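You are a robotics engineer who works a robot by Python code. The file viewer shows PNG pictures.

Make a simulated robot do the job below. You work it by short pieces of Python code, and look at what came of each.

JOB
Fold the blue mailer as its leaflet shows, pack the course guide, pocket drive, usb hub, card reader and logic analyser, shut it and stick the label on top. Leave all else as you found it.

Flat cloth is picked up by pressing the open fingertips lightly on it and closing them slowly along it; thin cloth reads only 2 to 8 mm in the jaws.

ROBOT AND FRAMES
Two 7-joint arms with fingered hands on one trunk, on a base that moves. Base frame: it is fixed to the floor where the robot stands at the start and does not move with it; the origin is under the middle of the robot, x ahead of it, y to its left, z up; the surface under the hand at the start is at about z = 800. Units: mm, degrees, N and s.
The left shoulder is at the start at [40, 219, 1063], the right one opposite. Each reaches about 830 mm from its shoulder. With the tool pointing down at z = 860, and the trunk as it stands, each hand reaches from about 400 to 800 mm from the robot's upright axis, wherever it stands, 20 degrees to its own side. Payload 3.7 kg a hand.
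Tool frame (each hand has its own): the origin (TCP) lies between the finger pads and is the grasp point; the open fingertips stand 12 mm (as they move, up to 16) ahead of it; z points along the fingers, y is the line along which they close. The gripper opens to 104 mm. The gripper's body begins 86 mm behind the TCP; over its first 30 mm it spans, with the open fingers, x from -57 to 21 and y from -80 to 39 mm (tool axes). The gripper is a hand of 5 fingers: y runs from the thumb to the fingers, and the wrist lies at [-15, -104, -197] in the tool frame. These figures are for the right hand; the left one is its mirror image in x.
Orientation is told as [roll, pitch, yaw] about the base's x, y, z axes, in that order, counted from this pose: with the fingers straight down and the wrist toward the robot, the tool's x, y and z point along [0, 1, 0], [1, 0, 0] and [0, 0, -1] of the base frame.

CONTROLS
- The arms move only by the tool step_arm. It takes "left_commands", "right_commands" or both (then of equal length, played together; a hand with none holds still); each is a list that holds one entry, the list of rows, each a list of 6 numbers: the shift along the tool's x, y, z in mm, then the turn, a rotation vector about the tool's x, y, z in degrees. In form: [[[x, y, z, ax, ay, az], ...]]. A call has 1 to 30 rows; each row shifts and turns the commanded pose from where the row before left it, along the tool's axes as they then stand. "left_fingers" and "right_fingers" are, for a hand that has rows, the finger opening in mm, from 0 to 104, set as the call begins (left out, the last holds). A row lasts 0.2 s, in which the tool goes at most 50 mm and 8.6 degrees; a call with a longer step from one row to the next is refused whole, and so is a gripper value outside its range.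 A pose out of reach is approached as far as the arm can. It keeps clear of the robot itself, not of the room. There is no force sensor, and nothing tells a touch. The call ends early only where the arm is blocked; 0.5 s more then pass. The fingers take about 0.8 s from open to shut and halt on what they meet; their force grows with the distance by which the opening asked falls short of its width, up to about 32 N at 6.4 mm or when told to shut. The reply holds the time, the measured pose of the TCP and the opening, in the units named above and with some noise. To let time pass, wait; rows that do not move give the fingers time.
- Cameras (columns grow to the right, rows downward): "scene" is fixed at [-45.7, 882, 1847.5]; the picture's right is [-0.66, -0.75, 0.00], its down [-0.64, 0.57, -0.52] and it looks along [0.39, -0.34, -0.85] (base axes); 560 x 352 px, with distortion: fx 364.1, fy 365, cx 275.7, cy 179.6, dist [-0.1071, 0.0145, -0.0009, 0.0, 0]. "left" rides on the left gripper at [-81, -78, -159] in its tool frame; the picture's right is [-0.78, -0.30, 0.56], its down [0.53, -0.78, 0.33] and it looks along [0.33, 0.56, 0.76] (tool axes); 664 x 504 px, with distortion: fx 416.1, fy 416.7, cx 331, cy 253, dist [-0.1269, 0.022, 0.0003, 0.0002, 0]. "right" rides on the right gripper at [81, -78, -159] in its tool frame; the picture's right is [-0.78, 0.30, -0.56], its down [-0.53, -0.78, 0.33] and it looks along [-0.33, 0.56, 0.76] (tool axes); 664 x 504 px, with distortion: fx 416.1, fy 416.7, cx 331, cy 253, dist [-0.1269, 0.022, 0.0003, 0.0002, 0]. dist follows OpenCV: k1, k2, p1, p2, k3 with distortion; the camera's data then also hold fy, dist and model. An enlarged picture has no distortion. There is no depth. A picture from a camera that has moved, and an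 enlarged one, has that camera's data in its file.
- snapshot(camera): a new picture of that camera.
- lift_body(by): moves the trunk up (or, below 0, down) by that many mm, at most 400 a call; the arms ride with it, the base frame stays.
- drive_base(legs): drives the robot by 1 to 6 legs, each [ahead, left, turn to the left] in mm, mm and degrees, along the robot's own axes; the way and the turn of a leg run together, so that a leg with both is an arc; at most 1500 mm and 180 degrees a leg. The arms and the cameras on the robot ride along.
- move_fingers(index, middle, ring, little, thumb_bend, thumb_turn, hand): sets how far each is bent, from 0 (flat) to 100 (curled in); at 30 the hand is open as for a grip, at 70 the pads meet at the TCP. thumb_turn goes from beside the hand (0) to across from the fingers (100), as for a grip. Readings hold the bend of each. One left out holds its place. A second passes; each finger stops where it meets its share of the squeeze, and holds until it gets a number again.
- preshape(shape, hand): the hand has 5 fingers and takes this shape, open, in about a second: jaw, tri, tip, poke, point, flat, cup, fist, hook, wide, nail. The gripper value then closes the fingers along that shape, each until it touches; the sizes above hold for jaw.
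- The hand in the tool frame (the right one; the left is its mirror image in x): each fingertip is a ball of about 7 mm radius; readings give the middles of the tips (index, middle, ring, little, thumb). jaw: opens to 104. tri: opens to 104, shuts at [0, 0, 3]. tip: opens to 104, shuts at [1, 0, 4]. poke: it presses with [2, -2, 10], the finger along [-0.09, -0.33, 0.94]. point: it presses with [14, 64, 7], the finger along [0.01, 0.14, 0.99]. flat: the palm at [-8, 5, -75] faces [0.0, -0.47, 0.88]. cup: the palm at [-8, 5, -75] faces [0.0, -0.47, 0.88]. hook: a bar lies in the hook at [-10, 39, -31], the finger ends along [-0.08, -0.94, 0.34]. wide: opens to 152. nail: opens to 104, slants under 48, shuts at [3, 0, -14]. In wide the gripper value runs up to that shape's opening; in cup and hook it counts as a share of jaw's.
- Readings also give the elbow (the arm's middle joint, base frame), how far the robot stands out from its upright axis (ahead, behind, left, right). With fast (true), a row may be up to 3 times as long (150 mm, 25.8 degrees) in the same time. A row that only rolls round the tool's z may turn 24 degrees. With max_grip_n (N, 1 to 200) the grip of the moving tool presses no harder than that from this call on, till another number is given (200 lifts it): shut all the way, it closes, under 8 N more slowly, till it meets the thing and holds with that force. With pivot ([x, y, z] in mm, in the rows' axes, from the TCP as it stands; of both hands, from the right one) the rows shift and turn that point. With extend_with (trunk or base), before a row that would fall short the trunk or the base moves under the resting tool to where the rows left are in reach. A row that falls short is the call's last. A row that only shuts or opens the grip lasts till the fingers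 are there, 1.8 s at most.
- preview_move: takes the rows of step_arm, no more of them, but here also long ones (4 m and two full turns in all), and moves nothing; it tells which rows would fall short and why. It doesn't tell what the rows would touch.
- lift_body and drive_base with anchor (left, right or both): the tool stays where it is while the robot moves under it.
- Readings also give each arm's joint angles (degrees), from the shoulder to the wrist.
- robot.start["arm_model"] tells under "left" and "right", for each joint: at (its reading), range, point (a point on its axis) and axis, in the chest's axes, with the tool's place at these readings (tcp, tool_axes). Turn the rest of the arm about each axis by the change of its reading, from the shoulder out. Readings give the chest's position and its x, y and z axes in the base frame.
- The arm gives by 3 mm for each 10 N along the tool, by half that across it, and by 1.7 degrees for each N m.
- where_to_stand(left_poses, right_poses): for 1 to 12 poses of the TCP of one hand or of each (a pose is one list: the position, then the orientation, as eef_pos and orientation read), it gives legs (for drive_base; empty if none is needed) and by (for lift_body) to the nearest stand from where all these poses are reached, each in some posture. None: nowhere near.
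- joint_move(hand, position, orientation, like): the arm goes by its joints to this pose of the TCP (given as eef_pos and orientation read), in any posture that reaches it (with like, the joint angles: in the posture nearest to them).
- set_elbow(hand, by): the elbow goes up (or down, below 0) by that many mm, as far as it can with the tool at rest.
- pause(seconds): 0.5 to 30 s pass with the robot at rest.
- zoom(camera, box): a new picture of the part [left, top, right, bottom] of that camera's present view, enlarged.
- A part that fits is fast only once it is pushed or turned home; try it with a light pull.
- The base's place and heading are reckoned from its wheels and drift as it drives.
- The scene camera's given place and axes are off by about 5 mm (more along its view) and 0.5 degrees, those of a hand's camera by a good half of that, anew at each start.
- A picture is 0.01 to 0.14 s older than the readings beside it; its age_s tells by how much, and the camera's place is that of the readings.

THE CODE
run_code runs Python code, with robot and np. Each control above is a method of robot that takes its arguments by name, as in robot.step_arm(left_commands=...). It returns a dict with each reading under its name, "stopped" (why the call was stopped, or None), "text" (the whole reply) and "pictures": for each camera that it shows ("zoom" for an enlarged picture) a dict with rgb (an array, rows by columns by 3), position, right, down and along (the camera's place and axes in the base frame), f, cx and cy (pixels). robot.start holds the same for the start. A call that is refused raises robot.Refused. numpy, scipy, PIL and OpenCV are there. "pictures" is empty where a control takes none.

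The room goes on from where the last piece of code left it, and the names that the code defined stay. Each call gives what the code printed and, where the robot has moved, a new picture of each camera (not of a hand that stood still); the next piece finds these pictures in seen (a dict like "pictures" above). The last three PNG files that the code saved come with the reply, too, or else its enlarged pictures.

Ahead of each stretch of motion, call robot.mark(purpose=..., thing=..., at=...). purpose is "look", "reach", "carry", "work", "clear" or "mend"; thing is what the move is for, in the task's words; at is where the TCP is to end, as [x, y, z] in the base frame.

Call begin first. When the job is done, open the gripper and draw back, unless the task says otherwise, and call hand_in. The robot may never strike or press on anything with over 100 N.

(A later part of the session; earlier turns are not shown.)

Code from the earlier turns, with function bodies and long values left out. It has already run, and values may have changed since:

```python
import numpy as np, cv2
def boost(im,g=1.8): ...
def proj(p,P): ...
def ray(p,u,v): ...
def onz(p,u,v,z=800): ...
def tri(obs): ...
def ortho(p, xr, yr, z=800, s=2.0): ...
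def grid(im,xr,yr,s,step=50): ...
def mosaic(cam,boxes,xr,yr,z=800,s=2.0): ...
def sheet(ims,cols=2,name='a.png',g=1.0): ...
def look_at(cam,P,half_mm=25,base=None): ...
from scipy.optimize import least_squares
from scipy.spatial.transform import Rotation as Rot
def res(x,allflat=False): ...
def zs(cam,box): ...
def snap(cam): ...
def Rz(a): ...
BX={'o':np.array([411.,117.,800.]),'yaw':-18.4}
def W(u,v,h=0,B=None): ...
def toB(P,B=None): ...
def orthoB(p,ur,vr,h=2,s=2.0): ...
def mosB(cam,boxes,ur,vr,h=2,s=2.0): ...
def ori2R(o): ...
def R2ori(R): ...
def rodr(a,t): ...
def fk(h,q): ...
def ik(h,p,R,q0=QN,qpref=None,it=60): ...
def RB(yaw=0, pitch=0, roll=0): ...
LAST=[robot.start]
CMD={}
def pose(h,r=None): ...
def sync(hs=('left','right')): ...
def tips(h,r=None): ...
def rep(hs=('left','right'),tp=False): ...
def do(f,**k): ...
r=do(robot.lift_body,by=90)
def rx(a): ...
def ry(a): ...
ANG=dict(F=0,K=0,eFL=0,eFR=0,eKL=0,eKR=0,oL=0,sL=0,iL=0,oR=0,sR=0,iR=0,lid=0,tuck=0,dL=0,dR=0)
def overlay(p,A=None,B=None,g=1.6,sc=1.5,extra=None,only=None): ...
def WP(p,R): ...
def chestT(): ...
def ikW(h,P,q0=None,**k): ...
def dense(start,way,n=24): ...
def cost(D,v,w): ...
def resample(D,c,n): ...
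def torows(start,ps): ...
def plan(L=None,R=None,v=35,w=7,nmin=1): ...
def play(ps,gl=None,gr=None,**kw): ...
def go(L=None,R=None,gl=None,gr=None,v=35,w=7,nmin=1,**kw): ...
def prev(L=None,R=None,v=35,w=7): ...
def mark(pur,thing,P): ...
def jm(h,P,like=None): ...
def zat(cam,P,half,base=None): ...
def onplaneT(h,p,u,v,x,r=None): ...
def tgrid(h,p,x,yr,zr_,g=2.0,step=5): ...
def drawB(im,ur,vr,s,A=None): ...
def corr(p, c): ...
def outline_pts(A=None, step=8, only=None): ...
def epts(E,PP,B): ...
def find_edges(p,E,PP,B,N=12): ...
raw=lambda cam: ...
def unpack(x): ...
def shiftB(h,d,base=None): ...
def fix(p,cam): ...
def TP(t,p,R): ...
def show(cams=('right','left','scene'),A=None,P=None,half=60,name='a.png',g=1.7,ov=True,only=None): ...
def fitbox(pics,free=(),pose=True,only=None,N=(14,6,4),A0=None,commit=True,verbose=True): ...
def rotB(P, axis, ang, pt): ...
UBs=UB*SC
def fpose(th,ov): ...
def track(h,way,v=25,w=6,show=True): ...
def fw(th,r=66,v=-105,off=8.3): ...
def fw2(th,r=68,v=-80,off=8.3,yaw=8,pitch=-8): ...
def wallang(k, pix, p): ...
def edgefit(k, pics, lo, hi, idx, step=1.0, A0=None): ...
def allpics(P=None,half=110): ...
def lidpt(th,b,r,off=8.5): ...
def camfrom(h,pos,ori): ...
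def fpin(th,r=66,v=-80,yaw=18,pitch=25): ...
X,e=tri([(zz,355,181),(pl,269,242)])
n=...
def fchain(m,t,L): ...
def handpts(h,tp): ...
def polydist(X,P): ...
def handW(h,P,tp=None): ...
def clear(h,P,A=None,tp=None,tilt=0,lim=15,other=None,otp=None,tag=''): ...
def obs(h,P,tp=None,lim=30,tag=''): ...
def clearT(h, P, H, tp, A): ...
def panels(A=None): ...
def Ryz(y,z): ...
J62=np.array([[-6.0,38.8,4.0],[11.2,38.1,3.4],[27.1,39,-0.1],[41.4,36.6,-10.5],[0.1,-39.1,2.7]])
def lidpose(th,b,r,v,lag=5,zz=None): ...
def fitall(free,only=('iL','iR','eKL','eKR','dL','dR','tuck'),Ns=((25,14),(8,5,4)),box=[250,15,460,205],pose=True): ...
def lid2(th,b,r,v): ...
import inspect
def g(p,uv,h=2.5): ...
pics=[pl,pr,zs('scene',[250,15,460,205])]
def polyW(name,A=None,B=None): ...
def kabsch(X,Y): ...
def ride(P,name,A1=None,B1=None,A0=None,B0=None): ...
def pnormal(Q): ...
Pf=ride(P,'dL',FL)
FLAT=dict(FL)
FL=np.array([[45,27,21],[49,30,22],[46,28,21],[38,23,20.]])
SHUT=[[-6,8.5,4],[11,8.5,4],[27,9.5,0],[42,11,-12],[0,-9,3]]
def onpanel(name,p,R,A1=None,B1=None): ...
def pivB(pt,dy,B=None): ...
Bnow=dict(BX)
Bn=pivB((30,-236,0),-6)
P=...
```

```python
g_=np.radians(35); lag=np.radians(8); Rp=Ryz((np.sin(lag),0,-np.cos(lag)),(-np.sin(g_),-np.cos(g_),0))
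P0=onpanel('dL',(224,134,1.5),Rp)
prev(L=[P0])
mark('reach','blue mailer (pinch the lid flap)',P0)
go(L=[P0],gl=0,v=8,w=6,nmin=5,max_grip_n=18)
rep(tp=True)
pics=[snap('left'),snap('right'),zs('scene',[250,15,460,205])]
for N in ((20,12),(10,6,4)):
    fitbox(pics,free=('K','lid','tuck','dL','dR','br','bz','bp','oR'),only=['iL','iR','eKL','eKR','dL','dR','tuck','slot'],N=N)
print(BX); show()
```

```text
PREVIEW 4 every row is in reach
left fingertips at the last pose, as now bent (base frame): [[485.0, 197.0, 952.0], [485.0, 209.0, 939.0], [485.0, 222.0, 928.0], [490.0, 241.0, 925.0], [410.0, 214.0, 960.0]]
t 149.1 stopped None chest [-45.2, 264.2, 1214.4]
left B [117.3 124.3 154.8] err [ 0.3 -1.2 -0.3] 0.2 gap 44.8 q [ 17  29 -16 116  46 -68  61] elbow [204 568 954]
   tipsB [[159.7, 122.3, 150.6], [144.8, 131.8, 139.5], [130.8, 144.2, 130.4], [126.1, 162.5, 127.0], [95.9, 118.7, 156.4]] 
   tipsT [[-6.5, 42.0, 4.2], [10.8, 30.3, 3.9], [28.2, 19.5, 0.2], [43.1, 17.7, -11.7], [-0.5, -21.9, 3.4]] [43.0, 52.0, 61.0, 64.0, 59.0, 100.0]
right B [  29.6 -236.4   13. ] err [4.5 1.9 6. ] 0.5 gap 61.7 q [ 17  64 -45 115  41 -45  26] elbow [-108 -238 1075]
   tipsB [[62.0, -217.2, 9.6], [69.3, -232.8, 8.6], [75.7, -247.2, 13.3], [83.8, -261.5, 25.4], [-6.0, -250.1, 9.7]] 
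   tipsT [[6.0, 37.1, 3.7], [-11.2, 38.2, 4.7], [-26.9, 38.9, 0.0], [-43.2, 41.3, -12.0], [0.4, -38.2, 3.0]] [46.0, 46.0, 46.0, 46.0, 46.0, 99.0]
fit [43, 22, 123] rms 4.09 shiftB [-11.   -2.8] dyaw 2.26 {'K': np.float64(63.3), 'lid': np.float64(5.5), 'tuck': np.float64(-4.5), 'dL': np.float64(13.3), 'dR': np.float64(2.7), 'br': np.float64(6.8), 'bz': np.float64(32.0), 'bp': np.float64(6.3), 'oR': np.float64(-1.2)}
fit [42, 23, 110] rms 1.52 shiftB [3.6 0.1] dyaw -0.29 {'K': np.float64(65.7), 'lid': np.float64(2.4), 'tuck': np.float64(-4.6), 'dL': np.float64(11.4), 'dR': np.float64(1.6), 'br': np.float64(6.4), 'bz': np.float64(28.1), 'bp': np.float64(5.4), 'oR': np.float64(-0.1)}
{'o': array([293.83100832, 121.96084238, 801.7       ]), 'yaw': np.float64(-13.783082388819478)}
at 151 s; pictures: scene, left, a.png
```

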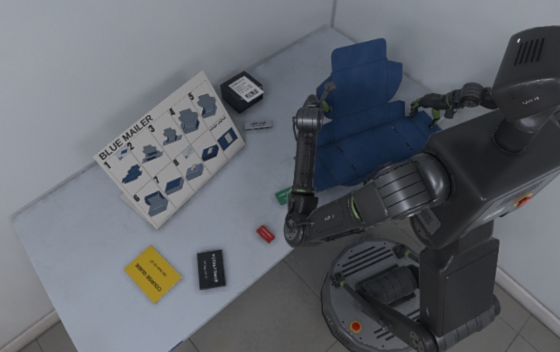

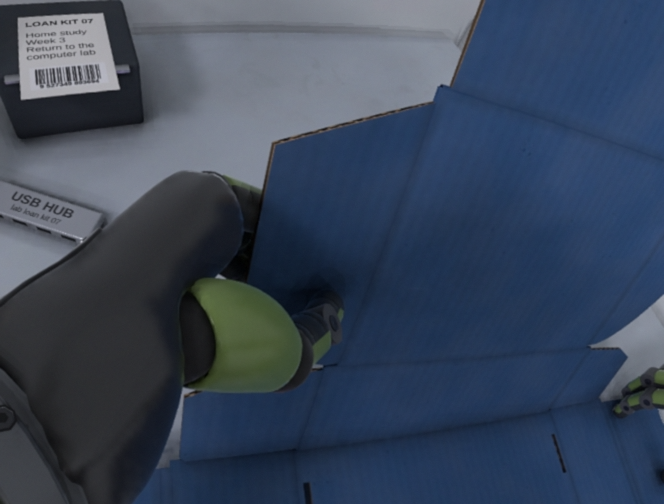

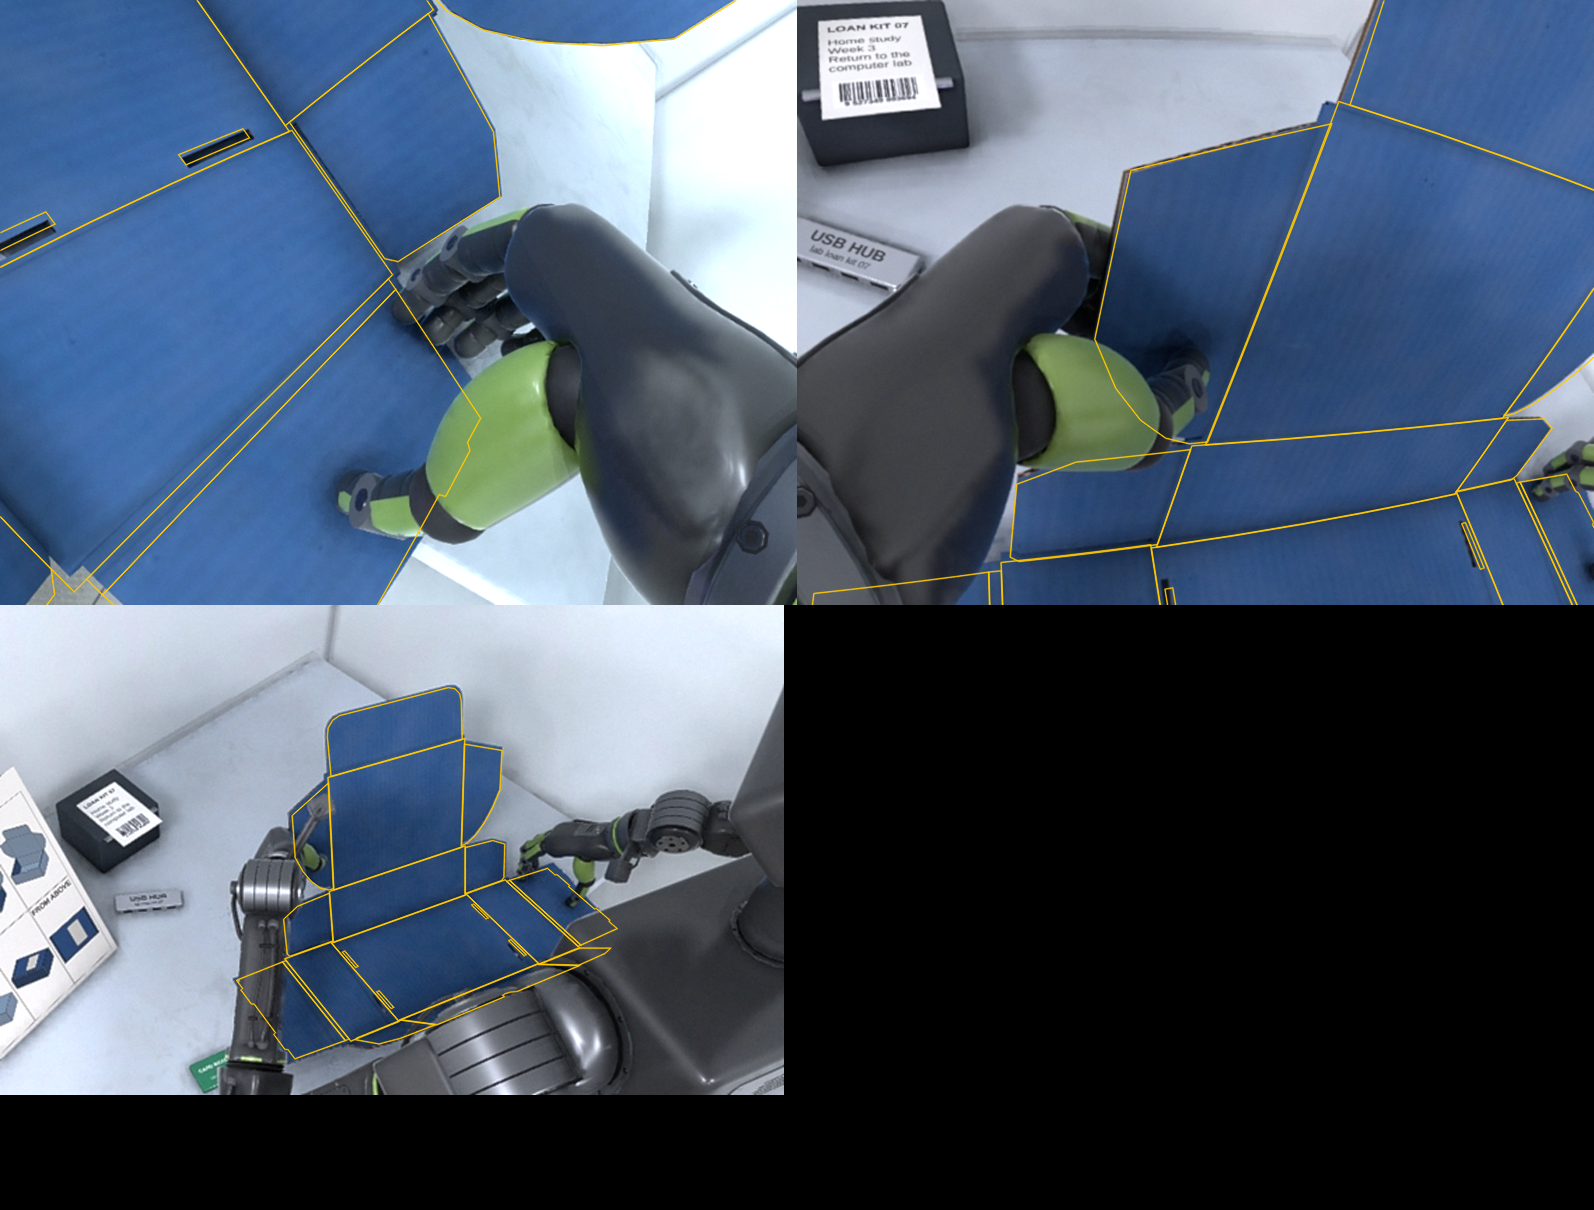

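```python
r=robot.snapshot(camera='left'); print([k for k in r.keys()])
if 'left_fingertips' in r: LAST[0]=r
rep(tp=True)
tw=tips('left'); c,n=pnormal(polyW('dL')); print('tip dist to flap',((tw-c)@n).round(1))
p=look_at('left',tw[4],50); sheet([boost(p,2.0) if False else overlay(p,g=2.0,sc=1.3,only=['none']), overlay(look_at('scene',tw[4],120),g=2.2,sc=1.5,only=['none'])],2,'a.png')
```

```text
['stopped', 'text', 'taken', 'pictures']
t 149.1 stopped None chest [-45.2, 264.2, 1214.4]
left B [129.  122.5 154.8] err [ 0.2 -1.2 -0.3] 0.2 gap 44.8 q [ 17  29 -16 116  46 -68  61] elbow [204 568 954]
   tipsB [[171.4, 119.0, 150.6], [156.8, 129.1, 139.5], [143.2, 141.9, 130.4], [139.2, 160.3, 127.0], [107.4, 117.6, 156.4]] 
   tipsT [[-6.5, 42.0, 4.2], [10.8, 30.3, 3.9], [28.2, 19.5, 0.2], [43.1, 17.7, -11.7], [-0.5, -21.9, 3.4]] [43.0, 52.0, 61.0, 64.0, 59.0, 100.0]
right B [  29. -235.   13.] err [4.5 1.7 6. ] 0.5 gap 61.7 q [ 17  64 -45 115  41 -45  26] elbow [-108 -238 1075]
   tipsB [[62.0, -216.9, 9.6], [68.8, -232.8, 8.6], [74.7, -247.3, 13.3], [82.3, -261.9, 25.4], [-7.1, -247.4, 9.7]] 
   tipsT [[6.0, 37.1, 3.7], [-11.2, 38.2, 4.7], [-26.9, 38.9, 0.0], [-43.2, 41.3, -12.0], [0.4, -38.2, 3.0]] [46.0, 46.0, 46.0, 46.0, 46.0, 99.0]
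tip dist to flap [ 26.2  20.6  15.7  18.  -32.4]
at 151 s; pictures: a.png
```

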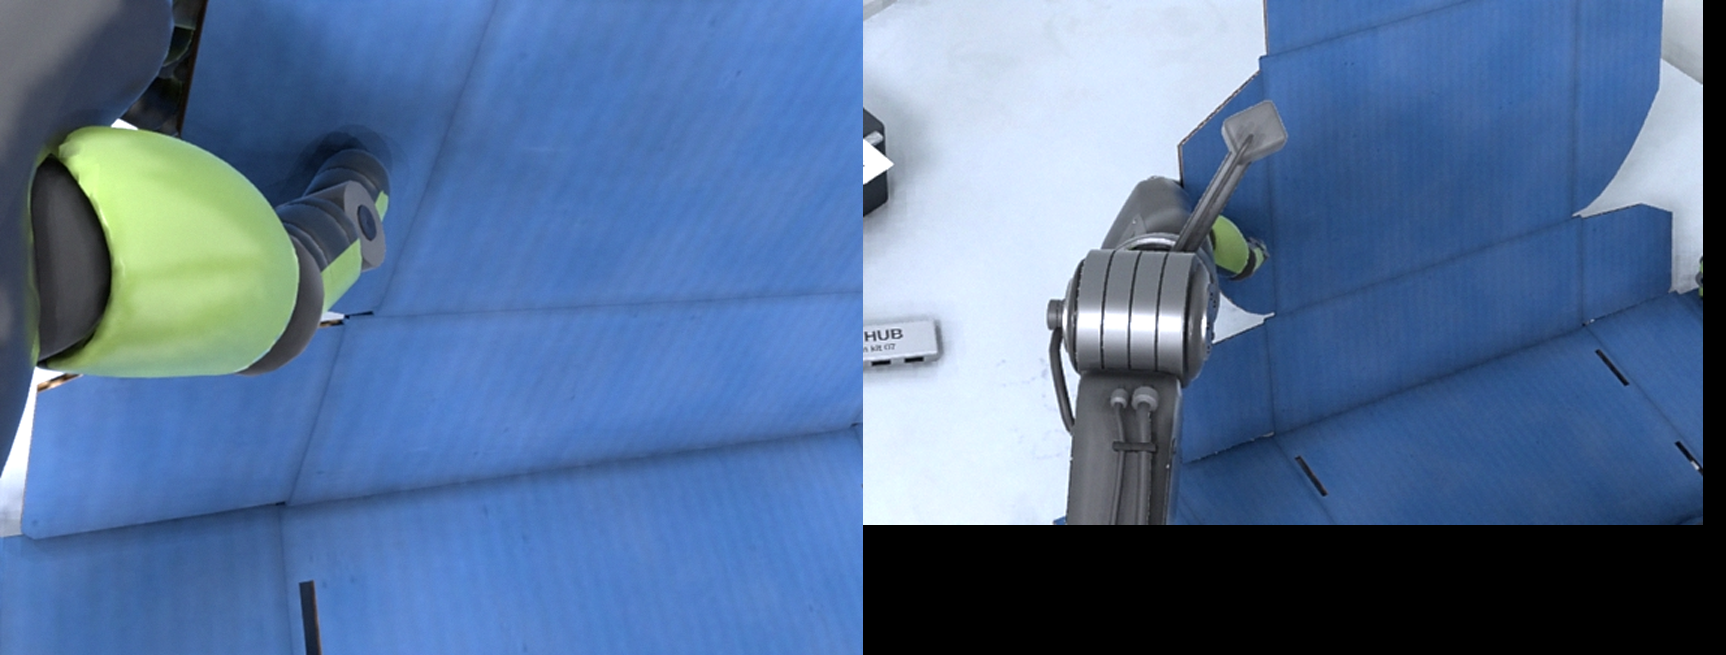

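```python
do(robot.pause,seconds=0.5); rep(tp=True)
pics=[snap('left'),snap('right'),zs('scene',[250,15,460,205])]
for N in ((10,6,4),(6,4)):
    fitbox(pics,free=('K','lid','tuck','dL','dR','br','bz','bp','oR','iR'),only=['iL','iR','eKL','eKR','dL','dR','tuck','slot','lid'],N=N)
tw=tips('left'); c,n=pnormal(polyW('dL')); print('tip dist to flap',((tw-c)@n).round(1))
P=pose('left'); Pf=ride(P,'dL',FLAT); print('hand on flat flap',toB(Pf[0]).round(1)); print((Rz(BX['yaw']).T@Pf[1]).round(2))
print(BX); show()
```

```text
t 151.7 stopped None chest [-45.1, 264.6, 1214.4]
left B [129.1 123.6 154.1] err [ 0.4 -0.1 -1. ] 0.3 gap 19.8 q [ 17  29 -16 116  46 -68  61] elbow [205 569 953]
   tipsB [[164.0, 119.1, 150.6], [148.9, 129.4, 140.9], [153.6, 143.2, 128.6], [152.2, 161.8, 125.1], [141.1, 126.2, 156.3]] 
   tipsT [[-6.2, 34.4, 4.8], [10.2, 22.0, 3.3], [27.4, 29.7, 0.4], [42.0, 30.6, -11.8], [-2.1, 11.7, -3.7]] [49.0, 59.0, 54.0, 53.0, 78.0, 100.0]
right B [  28.8 -234.8   13.2] err [4.4 2.  6.2] 0.3 gap 63.7 q [ 17  64 -44 115  41 -45  26] elbow [-108 -238 1075]
   tipsB [[61.9, -216.8, 9.7], [68.6, -232.6, 8.7], [74.5, -247.2, 13.5], [82.1, -261.8, 25.5], [-7.7, -247.3, 10.0]] 
   tipsT [[6.0, 37.1, 3.7], [-11.2, 38.2, 4.7], [-26.9, 38.9, 0.0], [-43.2, 41.3, -12.0], [0.3, -38.6, 3.0]] [46.0, 46.0, 46.0, 46.0, 45.0, 100.0]
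fit [41, 26, 107] rms 1.52 shiftB [1. 0.] dyaw -0.15 {'K': np.float64(67.1), 'lid': np.float64(-1.8), 'tuck': np.float64(-5.8), 'dL': np.float64(13.9), 'dR': np.float64(-1.9), 'br': np.float64(5.9), 'bz': np.float64(24.8), 'bp': np.float64(3.9), 'oR': np.float64(-11.5), 'iR': np.float64(35.2)}
fit [41, 25, 108] rms 1.51 shiftB [ 0.1 -0. ] dyaw -0.01 {'K': np.float64(67.1), 'lid': np.float64(-1.8), 'tuck': np.float64(-5.9), 'dL': np.float64(13.9), 'dR': np.float64(-1.9), 'br': np.float64(5.9), 'bz': np.float64(24.6), 'bp': np.float64(3.8), 'oR': np.float64(-11.5), 'iR': np.float64(35.5)}
tip dist to flap [21.1 15.3 28.5 34.   1. ]
hand on flat flap [208.7 140.2  10.5]
[[-0.81  0.33 -0.49]
 [ 0.47 -0.14 -0.87]
 [-0.36 -0.93 -0.04]]
{'o': array([294.83734349, 121.74461351, 801.7       ]), 'yaw': np.float64(-13.94305821206338)}
at 152 s; pictures: scene, left, a.png
```

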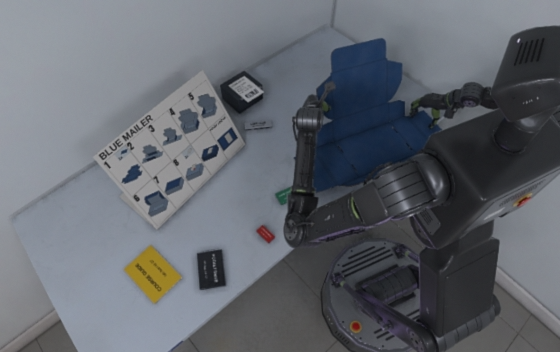

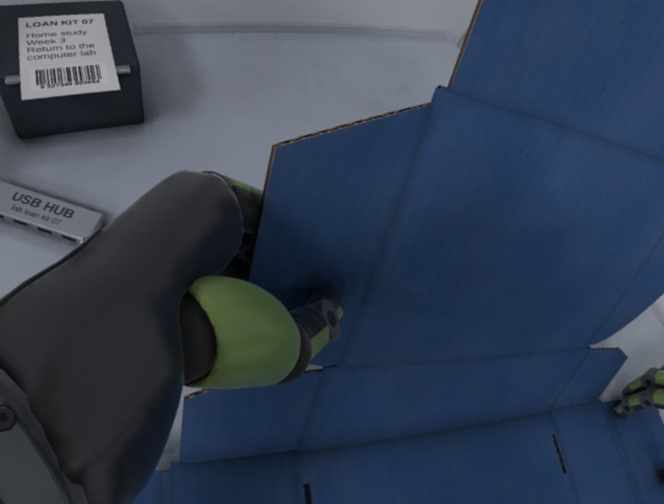

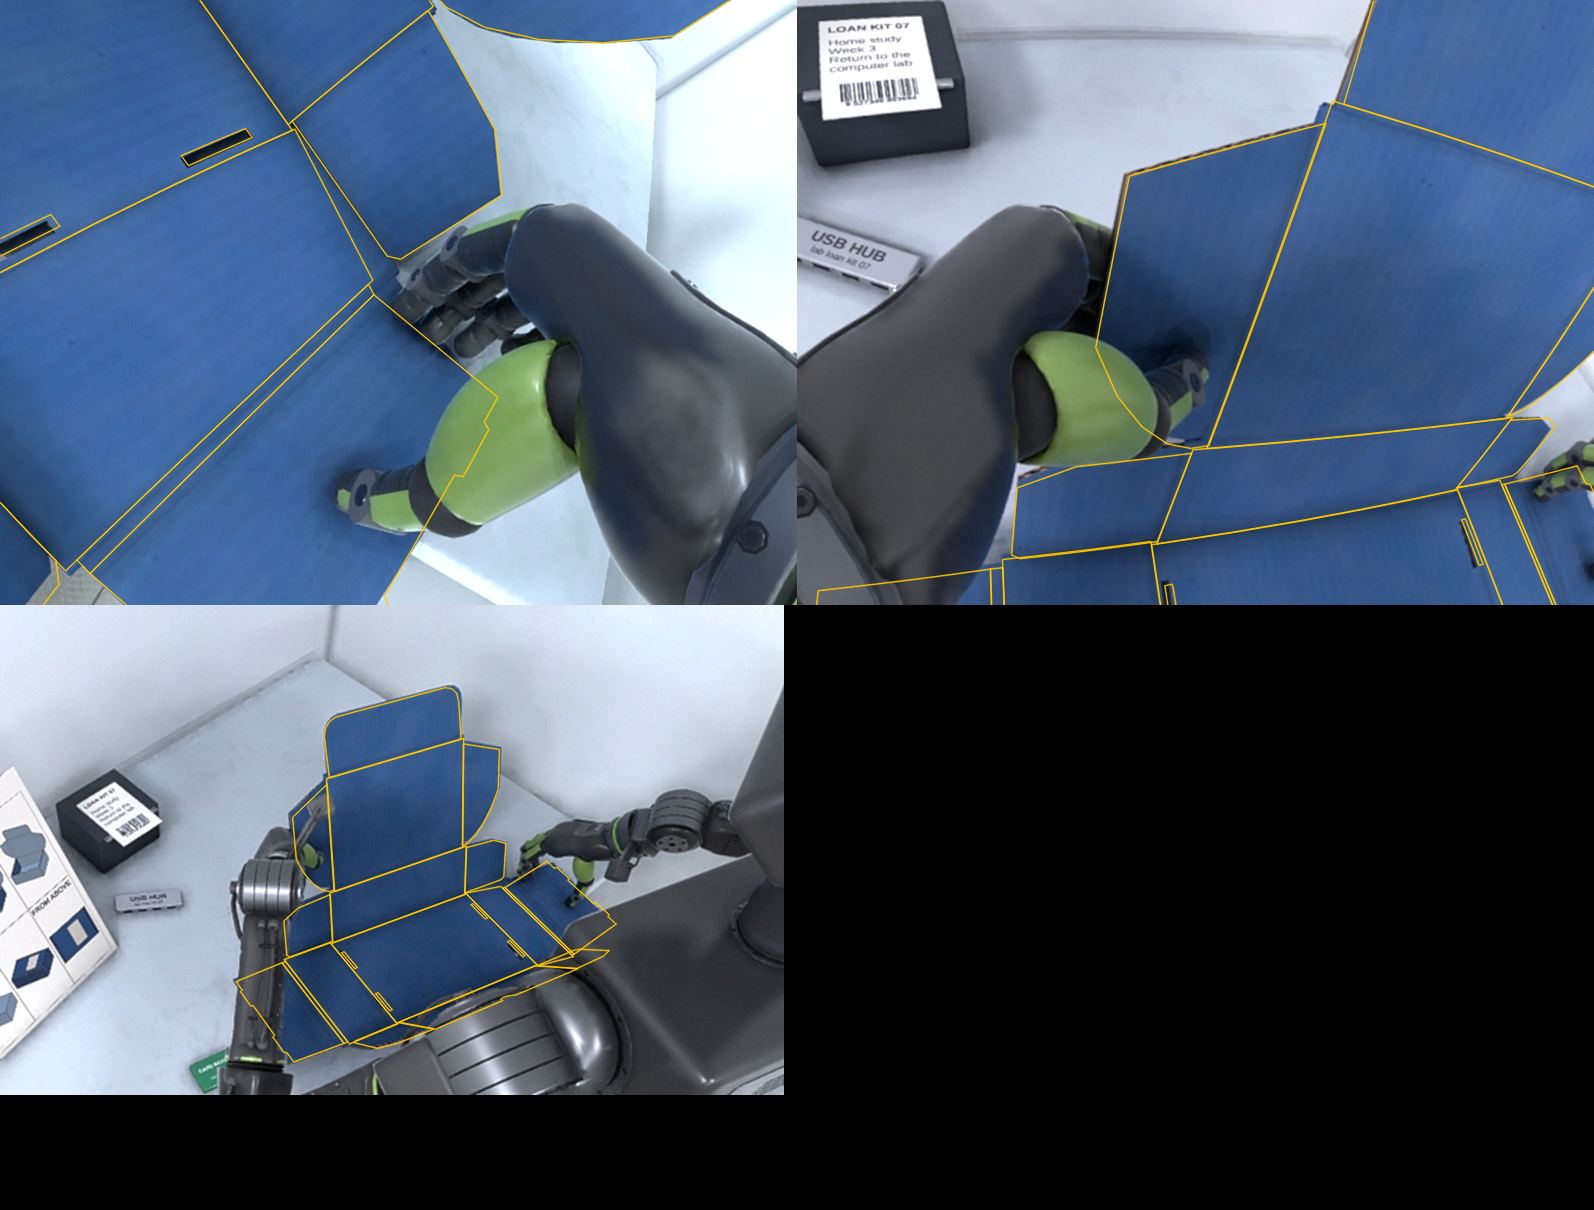

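```python
def fitc(pics,names,setf,x0,only,N=(10,6,4),w=None,commit=True):
    # general fit; setf(x)->(B,A)
    x=np.array(x0,float); x0=x.copy(); w=np.full(len(x),0.02) if w is None else np.array(w)
    E=outline_pts(setf(x)[1],8,only)
    for n in N:
        B,a=setf(x); PP=panels(a); M=[find_edges(p,E,PP,B,n) for p in pics]
        def rs(x):
            B,a=setf(x); PP=panels(a); r=[]
            for p,m in zip(pics,M):
                if not m: continue
                X,_,_=epts([E[i] for i,_,_ in m],PP,B)
                r+=list(((proj(p,X)-np.array([q for _,q,_ in m]))*np.array([n for _,_,n in m])).sum(1))
            return np.r_[r,(x-x0)*w]
        s=least_squares(rs,x,loss='soft_l1'); x=s.x
    print([len(m) for m in M],'rms',np.sqrt(np.mean(s.fun**2)).round(2),dict(zip(names,x.round(1).tolist())))
    if commit: B,a=setf(x); BX.update(B); ANG.update(a)
    return x
def sf(x):
    A={**ANG,'bp':0,'br':x[3],'oR':x[4],'sR':0,'iR':x[3]-x[4],'bz':0,'K':x[5],'lid':x[6],'tuck':x[7],'dL':x[8],'dR':x[9],'oL':x[10]}
    A['bz']=1.5-panels(A)['iR'][:,2].mean()
    return {'o':np.array([x[0],x[1],801.7]),'yaw':x[2]},A
x=fitc(pics,'x y yaw br oR K lid tuck dL dR oL'.split(),sf,[298,122,-14.5,5,2,66,0,-3,12,0,0],['iL','iR','eKL','eKR','dL','dR','tuck','slot','lid'],N=(20,12,8,5,4))
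print(ANG['bz'],panels()['iR'][:,2].round(1))
c,n=pnormal(polyW('dL')); print('tip dist to flap',((tw-c)@n).round(1))
show()
```

```text
[41, 27, 111] rms 1.6 {'x': 294.4, 'y': 122.5, 'yaw': -14.3, 'br': 5.9, 'oR': 1.4, 'K': 62.8, 'lid': -1.3, 'tuck': -6.0, 'dL': 13.9, 'dR': -1.8, 'oL': 5.5}
19.512942299239683 [1.5 1.5 1.5 1.5 1.5 1.5 1.5 1.5 1.5 1.5 1.5 1.5]
tip dist to flap [21.  15.2 28.4 34.   1. ]
at 152 s; pictures: a.png
```

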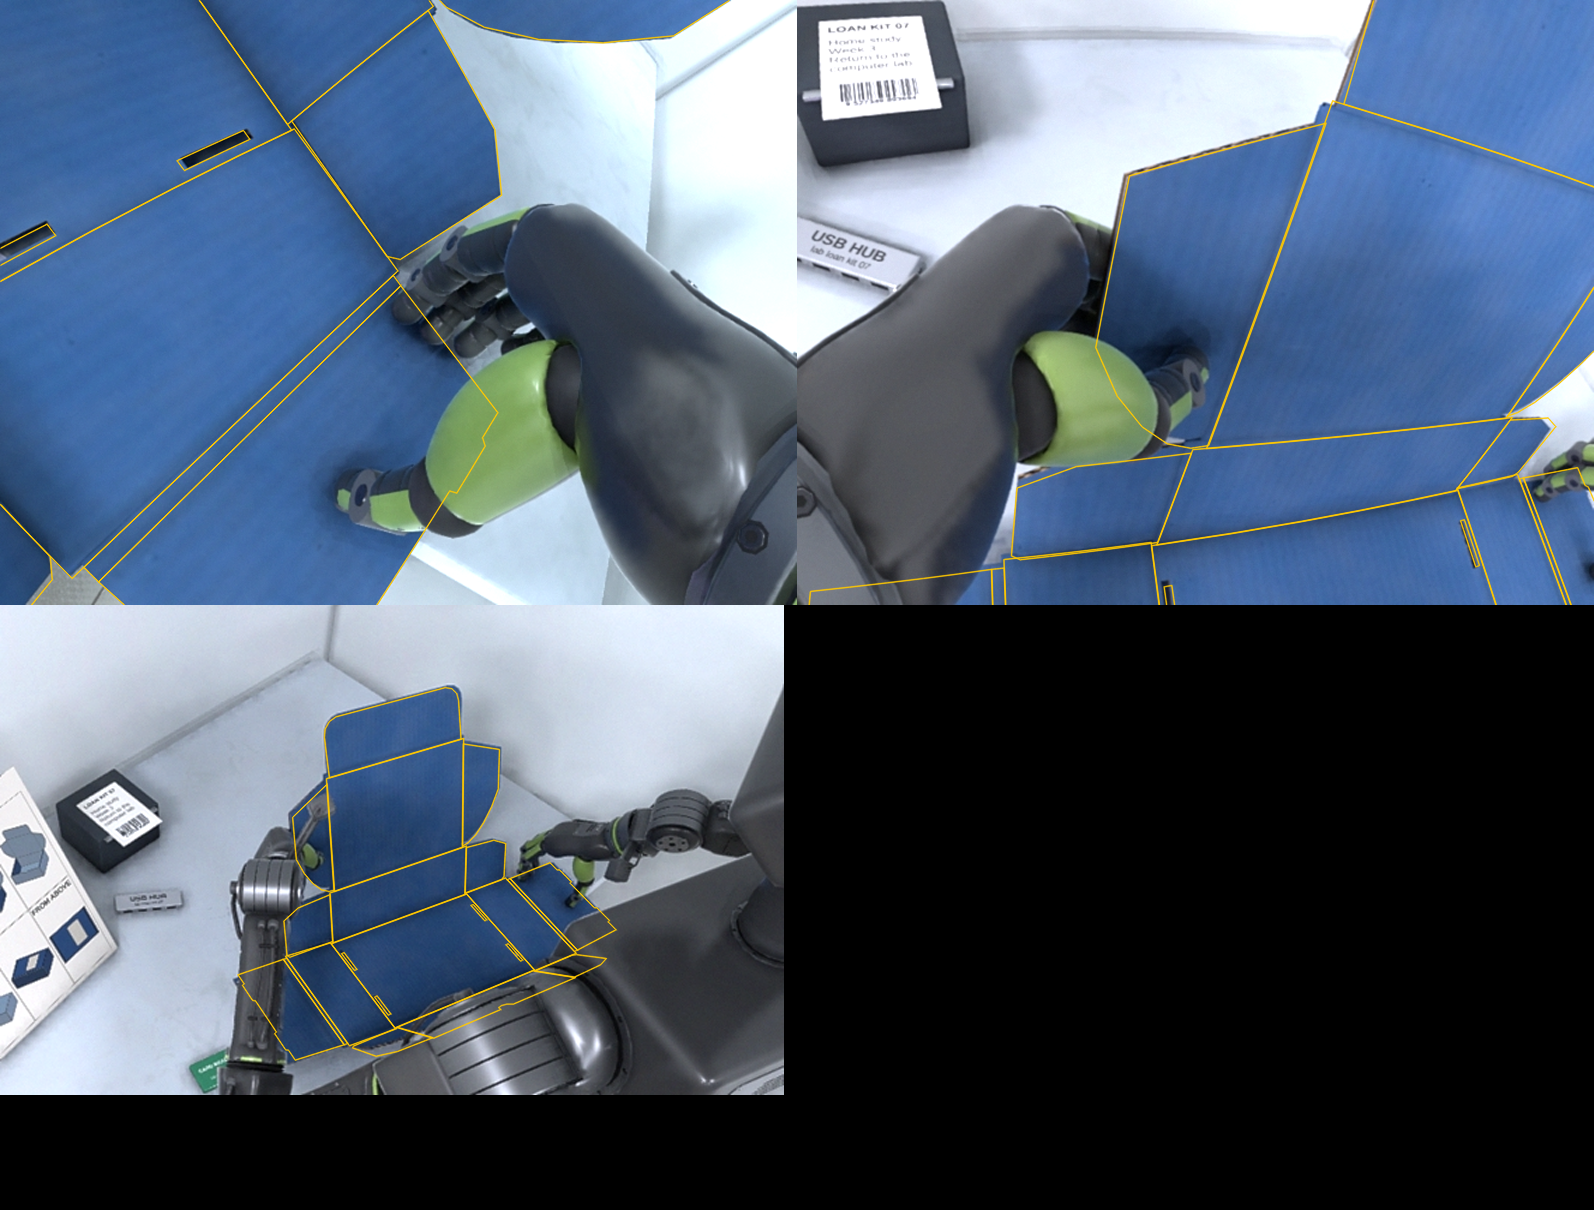

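```python
Pg=CMD['left']; Bg=dict(BX); Ag=dict(ANG); Bn=pivB((30,-236,0),-7.5); print(Bn)
def lidP(K,pre=4,B=None):
    B=B or Bn; A={**Ag,'K':K,'br':0,'bz':0,'oR':0,'iR':0,'oL':0}
    P=ride(Pg,'dL',A,B,Ag,Bg); k=np.radians(K)
    return (P[0]-pre*Rz(B['yaw'])@np.array([np.cos(k),0,np.sin(k)]),P[1])
way=[lidP(68,0),lidP(78),lidP(90)]
for P in way+[lidP(105),lidP(120),lidP(130)]: print(toB(P[0],Bn).round()); obs('left',P)
track('left',way+[lidP(105),lidP(120),lidP(130)])
mark('work','blue mailer (back wall up)',way[-1])
go(L=way,v=14,w=5); rep(tp=True)
BX.update(Bn); ANG.update(K=88,br=0,bz=0,oR=0,iR=0,oL=0)
pics=[snap('left'),snap('right'),zs('scene',[250,15,460,205])]
for N in ((20,12),(10,6,4)):
    fitbox(pics,free=('K','lid','tuck','dL','dR','br','bz'),only=['iL','iR','eKL','eKR','dL','dR','tuck','slot'],N=N)
print(BX); show()
```

```text
{'o': array([324.97160963, 116.61197419, 801.7       ]), 'yaw': np.float64(-21.82480515496443)}
[116. 138. 126.]
    q [23, 35, -25, 99, 68, -47, 42] e 0 elb [228, 589, 979] 
[ 93. 138. 126.]
    q [13, 36, -21, 105, 67, -39, 34] e 0 elb [190, 603, 964] 
[ 67. 138. 126.]
    q [6, 41, -24, 109, 75, -21, 20] e 0 elb [165, 637, 974] 
[ 35. 138. 118.]
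    q [12, 55, -50, 109, 57, 15, 35] e 0 elb [190, 680, 1029] 
[  7. 138. 102.]
    q [7, 52, -52, 102, 43, 35, 34] e 0 elb [172, 676, 1013] reader:wrist 23
[ -9. 138.  87.]
    q [4, 48, -51, 95, 33, 47, 34] e 0 elb [158, 663, 993] reader:wrist 0
left max err 0.0 end q [-14, 0, 13, 95, 119, -63, -80] elbow [9.0, 478.0, 902.0] min y elbow/wrist 478 389 min z elbow 902
t 153.8 stopped None chest [-45.7, 265.1, 1214.3]
left B [116.6 132.2 125.8] err [1.2 2.7 0.1] 0.5 gap 10.9 q [  1  30 -12 110  72 -33  14] elbow [134 600 938]
   tipsB [[146.4, 125.1, 138.0], [140.2, 134.4, 120.1], [144.5, 145.5, 110.2], [149.6, 164.3, 103.9], [128.5, 130.3, 134.8]] 
   tipsT [[-5.3, 32.3, 3.7], [12.3, 20.6, 4.1], [27.3, 21.3, 0.1], [43.6, 23.6, -12.1], [-4.9, 14.1, -1.4]] [51.0, 60.0, 60.0, 58.0, 70.0, 100.0]
right B [  28.5 -236.9   13. ] err [2.2 0.2 6. ] 0.4 gap 62.0 q [ 17  64 -44 115  41 -45  26] elbow [-108 -238 1075]
   tipsB [[61.4, -218.7, 9.4], [68.2, -234.5, 8.5], [74.2, -249.1, 13.2], [81.9, -263.6, 25.3], [-7.9, -249.6, 9.9]] 
   tipsT [[6.0, 37.1, 3.7], [-11.2, 38.2, 4.7], [-26.9, 38.9, 0.0], [-43.2, 41.3, -12.0], [0.3, -38.6, 3.0]] [46.0, 46.0, 46.0, 46.0, 46.0, 100.0]
fit [70, 18, 109] rms 2.52 shiftB [-16.2  -5.3] dyaw 3.69 {'K': np.float64(72.2), 'lid': np.float64(4.6), 'tuck': np.float64(-2.0), 'dL': np.float64(20.2), 'dR': np.float64(-0.5), 'br': np.float64(0.3), 'bz': np.float64(-0.5)}
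fit [77, 17, 105] rms 1.41 shiftB [0.1 0. ] dyaw -0.01 {'K': np.float64(72.2), 'lid': np.float64(4.7), 'tuck': np.float64(-2.2), 'dL': np.float64(20.3), 'dR': np.float64(-0.4), 'br': np.float64(0.2), 'bz': np.float64(-0.5)}
{'o': array([308.09148392, 117.7005229 , 801.7       ]), 'yaw': np.float64(-18.138776440502454)}
at 154 s; pictures: scene, left, a.png
```

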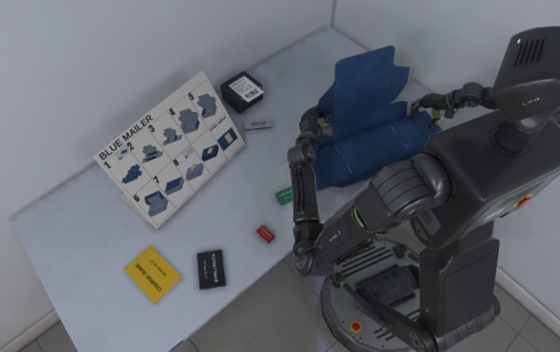

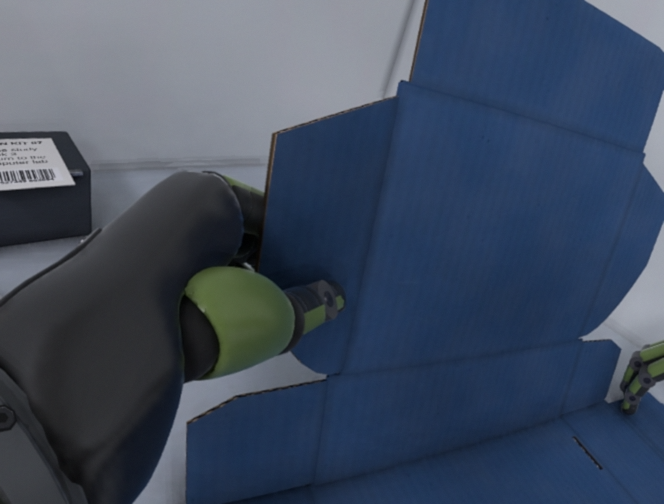

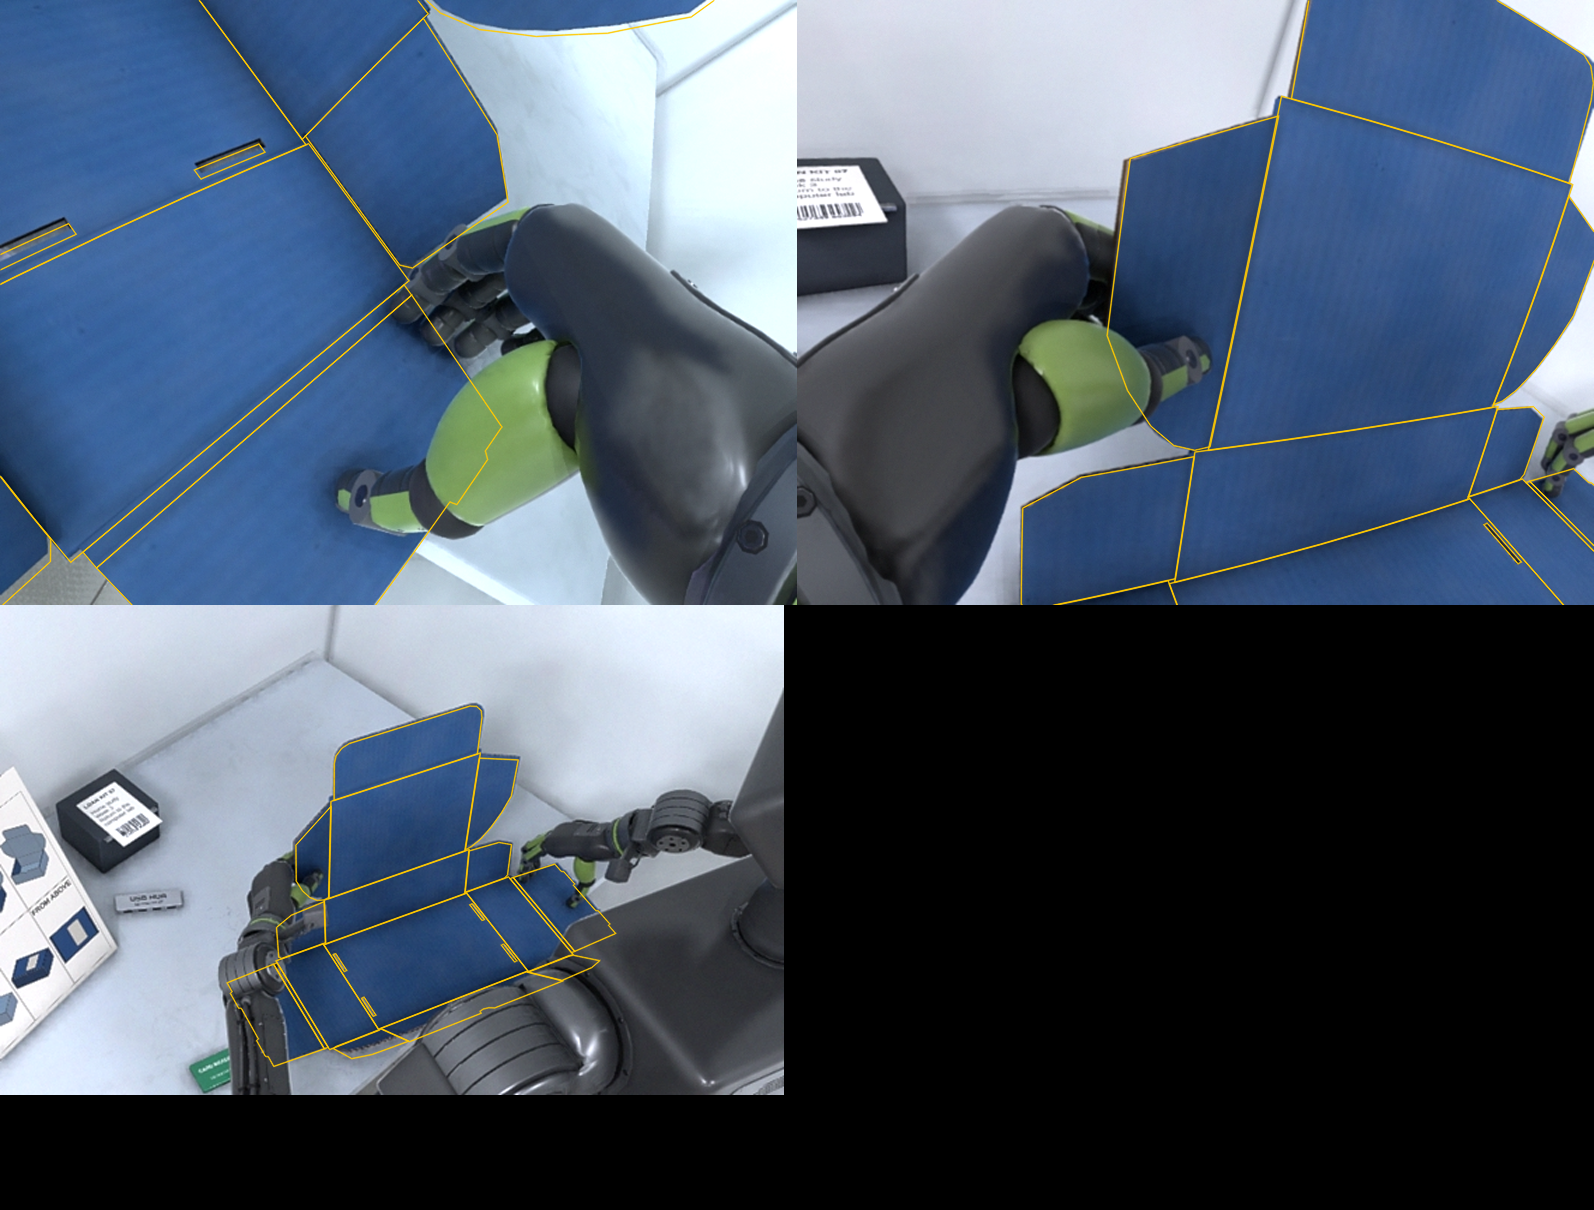

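```python
ANG.update(br=0,bz=0)
tT=np.array(LAST[0]['left_fingertips']); PN=(tT[1]+tT[4])/2
Pc=CMD['left']; pB=toB(Pc[0]+Pc[1]@PN); r0=np.hypot(pB[0]-UBs,pB[2]-1.5); a0=np.degrees(np.arctan2(pB[2]-1.5,pB[0]-UBs)); RcB=Rz(BX['yaw']).T@Pc[1]
print(PN,pB,r0,a0,RcB.round(2))
def spi(da,dr,f=0.55,tw=0.25):
    a=np.radians(a0+da); r=r0-dr
    R=ry(-f*da)@RcB@Rot.from_euler('y',tw*da,degrees=True).as_matrix()
    return TP(PN,(UBs+r*np.cos(a),pB[1],1.5+r*np.sin(a)),R)
for tw in (0.25,-0.25):
  for da,dr in ((0,6),(12,10),(24,13),(36,16),(48,18),(58,19)):
    P=spi(da,dr,tw=tw); print((Rz(BX['yaw']).T@P[1])[:,2].round(2),end=' '); clear('left',P,{'K':72+da},tag=da,lim=10); obs('left',P)
```

```text
[ 3.7  17.35  1.35] [109.71422614 138.32442471 127.308024  ] 128.92366225695815 77.37814040649874 [[ 0.25  0.95  0.18]
 [ 0.53  0.02 -0.85]
 [-0.81  0.31 -0.5 ]]
[ 0.18 -0.85 -0.5 ] 0 left [91, 137, 120] lid:indextip 8; dL:index -3
    q [2, 33, -16, 108, 75, -28, 13] e 0 elb [141, 611, 949] 
[ 0.25 -0.82 -0.52] 12 left [65, 137, 117] lid:indextip 8; dL:thumbtip -2
    q [-3, 37, -19, 113, 74, -19, 9] e 0 elb [122, 636, 959] 
[ 0.33 -0.78 -0.52] 24 left [42, 137, 109] lid:indextip 8; dL:thumbtip -3
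    q [-7, 43, -24, 116, 72, -5, 5] e 0 elb [115, 662, 977] 
[ 0.42 -0.75 -0.51] 36 left [21, 137, 97] lid:indextip 8; dL:thumbtip -3
    q [-7, 49, -34, 116, 74, 11, -3] e 0 elb [122, 682, 998] 
[ 0.5  -0.72 -0.49] 48 left [2, 136, 82] lid:indextip 8; dL:thumbtip -4
    q [-7, 51, -43, 114, 69, 24, -5] e 0 elb [125, 688, 1005] 
[ 0.57 -0.68 -0.46] 58 left [-11, 136, 68] lid:indextip 8; dL:thumbtip -4
    q [-6, 51, -50, 111, 64, 34, -7] e 0 elb [125, 685, 1003] 
[ 0.18 -0.85 -0.5 ] 0 left [91, 137, 120] lid:indextip 8; dL:index -3
    q [2, 33, -16, 108, 75, -28, 13] e 0 elb [141, 611, 949] 
[ 0.22 -0.87 -0.44] 12 left [65, 137, 117] lid:indextip 9; dL:thumbtip -2
    q [-6, 23, -6, 109, 88, -34, -11] e 0 elb [87, 580, 923] 
[ 0.24 -0.9  -0.37] 24 left [42, 138, 110] lid:indextip 9; dL:thumbtip -3
    q [-11, 13, 3, 107, 99, -44, -32] e 0 elb [44, 540, 909] 
[ 0.26 -0.92 -0.3 ] 36 left [21, 138, 98] eKL:littletip 5; dL:thumbtip -4
    q [-13, 7, 8, 102, 108, -53, -48] e 0 elb [22, 514, 905] reader:wrist 25
[ 0.26 -0.94 -0.24] 48 left [2, 138, 83] eKL:littletip -1; dL:thumbtip -5; iL:wrist 10; table:wrist -6
    q [-13, 3, 11, 95, 115, -63, -61] e 0 elb [16, 497, 903] reader:wrist -0
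[ 0.25 -0.95 -0.18] 58 left [-11, 138, 68] eKL:littletip -4; dL:thumbtip -6; iL:wrist -13; table:wrist -37
    q [-12, 2, 13, 88, 119, -72, -70] e 0 elb [20, 488, 901] reader:wrist -14
at 154 s; pictures: none, as the robot has not moved
```

```python
way=[spi(1,7),spi(12,11),spi(24,14)]
mark('work','blue mailer (back wall up)',way[-1])
go(L=way,gl=0,v=10,w=5,max_grip_n=30); rep(tp=True)
ANG.update(K=92)
pics=[snap('left'),snap('right'),zs('scene',[250,15,460,205])]
for N in ((25,14),(10,6,4)):
    fitbox(pics,free=('K','lid','tuck','dL','dR'),only=['iL','iR','eKL','eKR','dL','dR','tuck','slot'],N=N)
print(BX); show()
```

```text
t 155.5 stopped None chest [-47.7, 265.2, 1214.4]
left B [ 43.9 139.5 118.7] err [ 1.8  2.7 10.3] 1.6 gap 11.6 q [-12  32 -13 116  81 -16 -11] elbow [ 79 623 944]
   tipsB [[70.1, 133.9, 138.2], [69.9, 145.0, 122.0], [71.1, 156.5, 111.6], [77.2, 176.7, 108.1], [55.8, 139.0, 134.9]] 
   tipsT [[-5.9, 32.4, 3.8], [11.7, 23.9, 3.2], [26.3, 19.7, -0.2], [43.6, 23.6, -12.1], [-6.4, 18.8, -3.6]] [50.0, 58.0, 61.0, 58.0, 70.0, 100.0]
right B [  29.1 -233.7   13.3] err [1.6 0.8 6.3] 0.6 gap 61.4 q [ 17  64 -44 115  40 -45  26] elbow [-108 -238 1075]
   tipsB [[60.7, -213.4, 9.9], [68.8, -228.0, 10.1], [75.5, -242.8, 13.7], [84.2, -256.8, 25.8], [-6.4, -249.2, 9.9]] 
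   tipsT [[6.0, 37.1, 3.7], [-10.6, 38.6, 3.6], [-26.9, 38.9, 0.0], [-43.2, 41.3, -12.0], [0.1, -38.8, 3.1]] [46.0, 46.0, 46.0, 46.0, 47.0, 100.0]
fit [47, 17, 106] rms 4.11 shiftB [0.6 0.3] dyaw 0.08 {'K': np.float64(93.2), 'lid': np.float64(5.8), 'tuck': np.float64(-1.4), 'dL': np.float64(23.0), 'dR': np.float64(-1.9)}
fit [44, 15, 102] rms 1.55 shiftB [-0.4 -0.5] dyaw 0.13 {'K': np.float64(93.1), 'lid': np.float64(5.3), 'tuck': np.float64(0.3), 'dL': np.float64(21.8), 'dR': np.float64(-1.4)}
{'o': array([308.24558674, 117.49076114, 801.7       ]), 'yaw': np.float64(-17.924912340869017)}
at 155 s; pictures: scene, left, a.png
```

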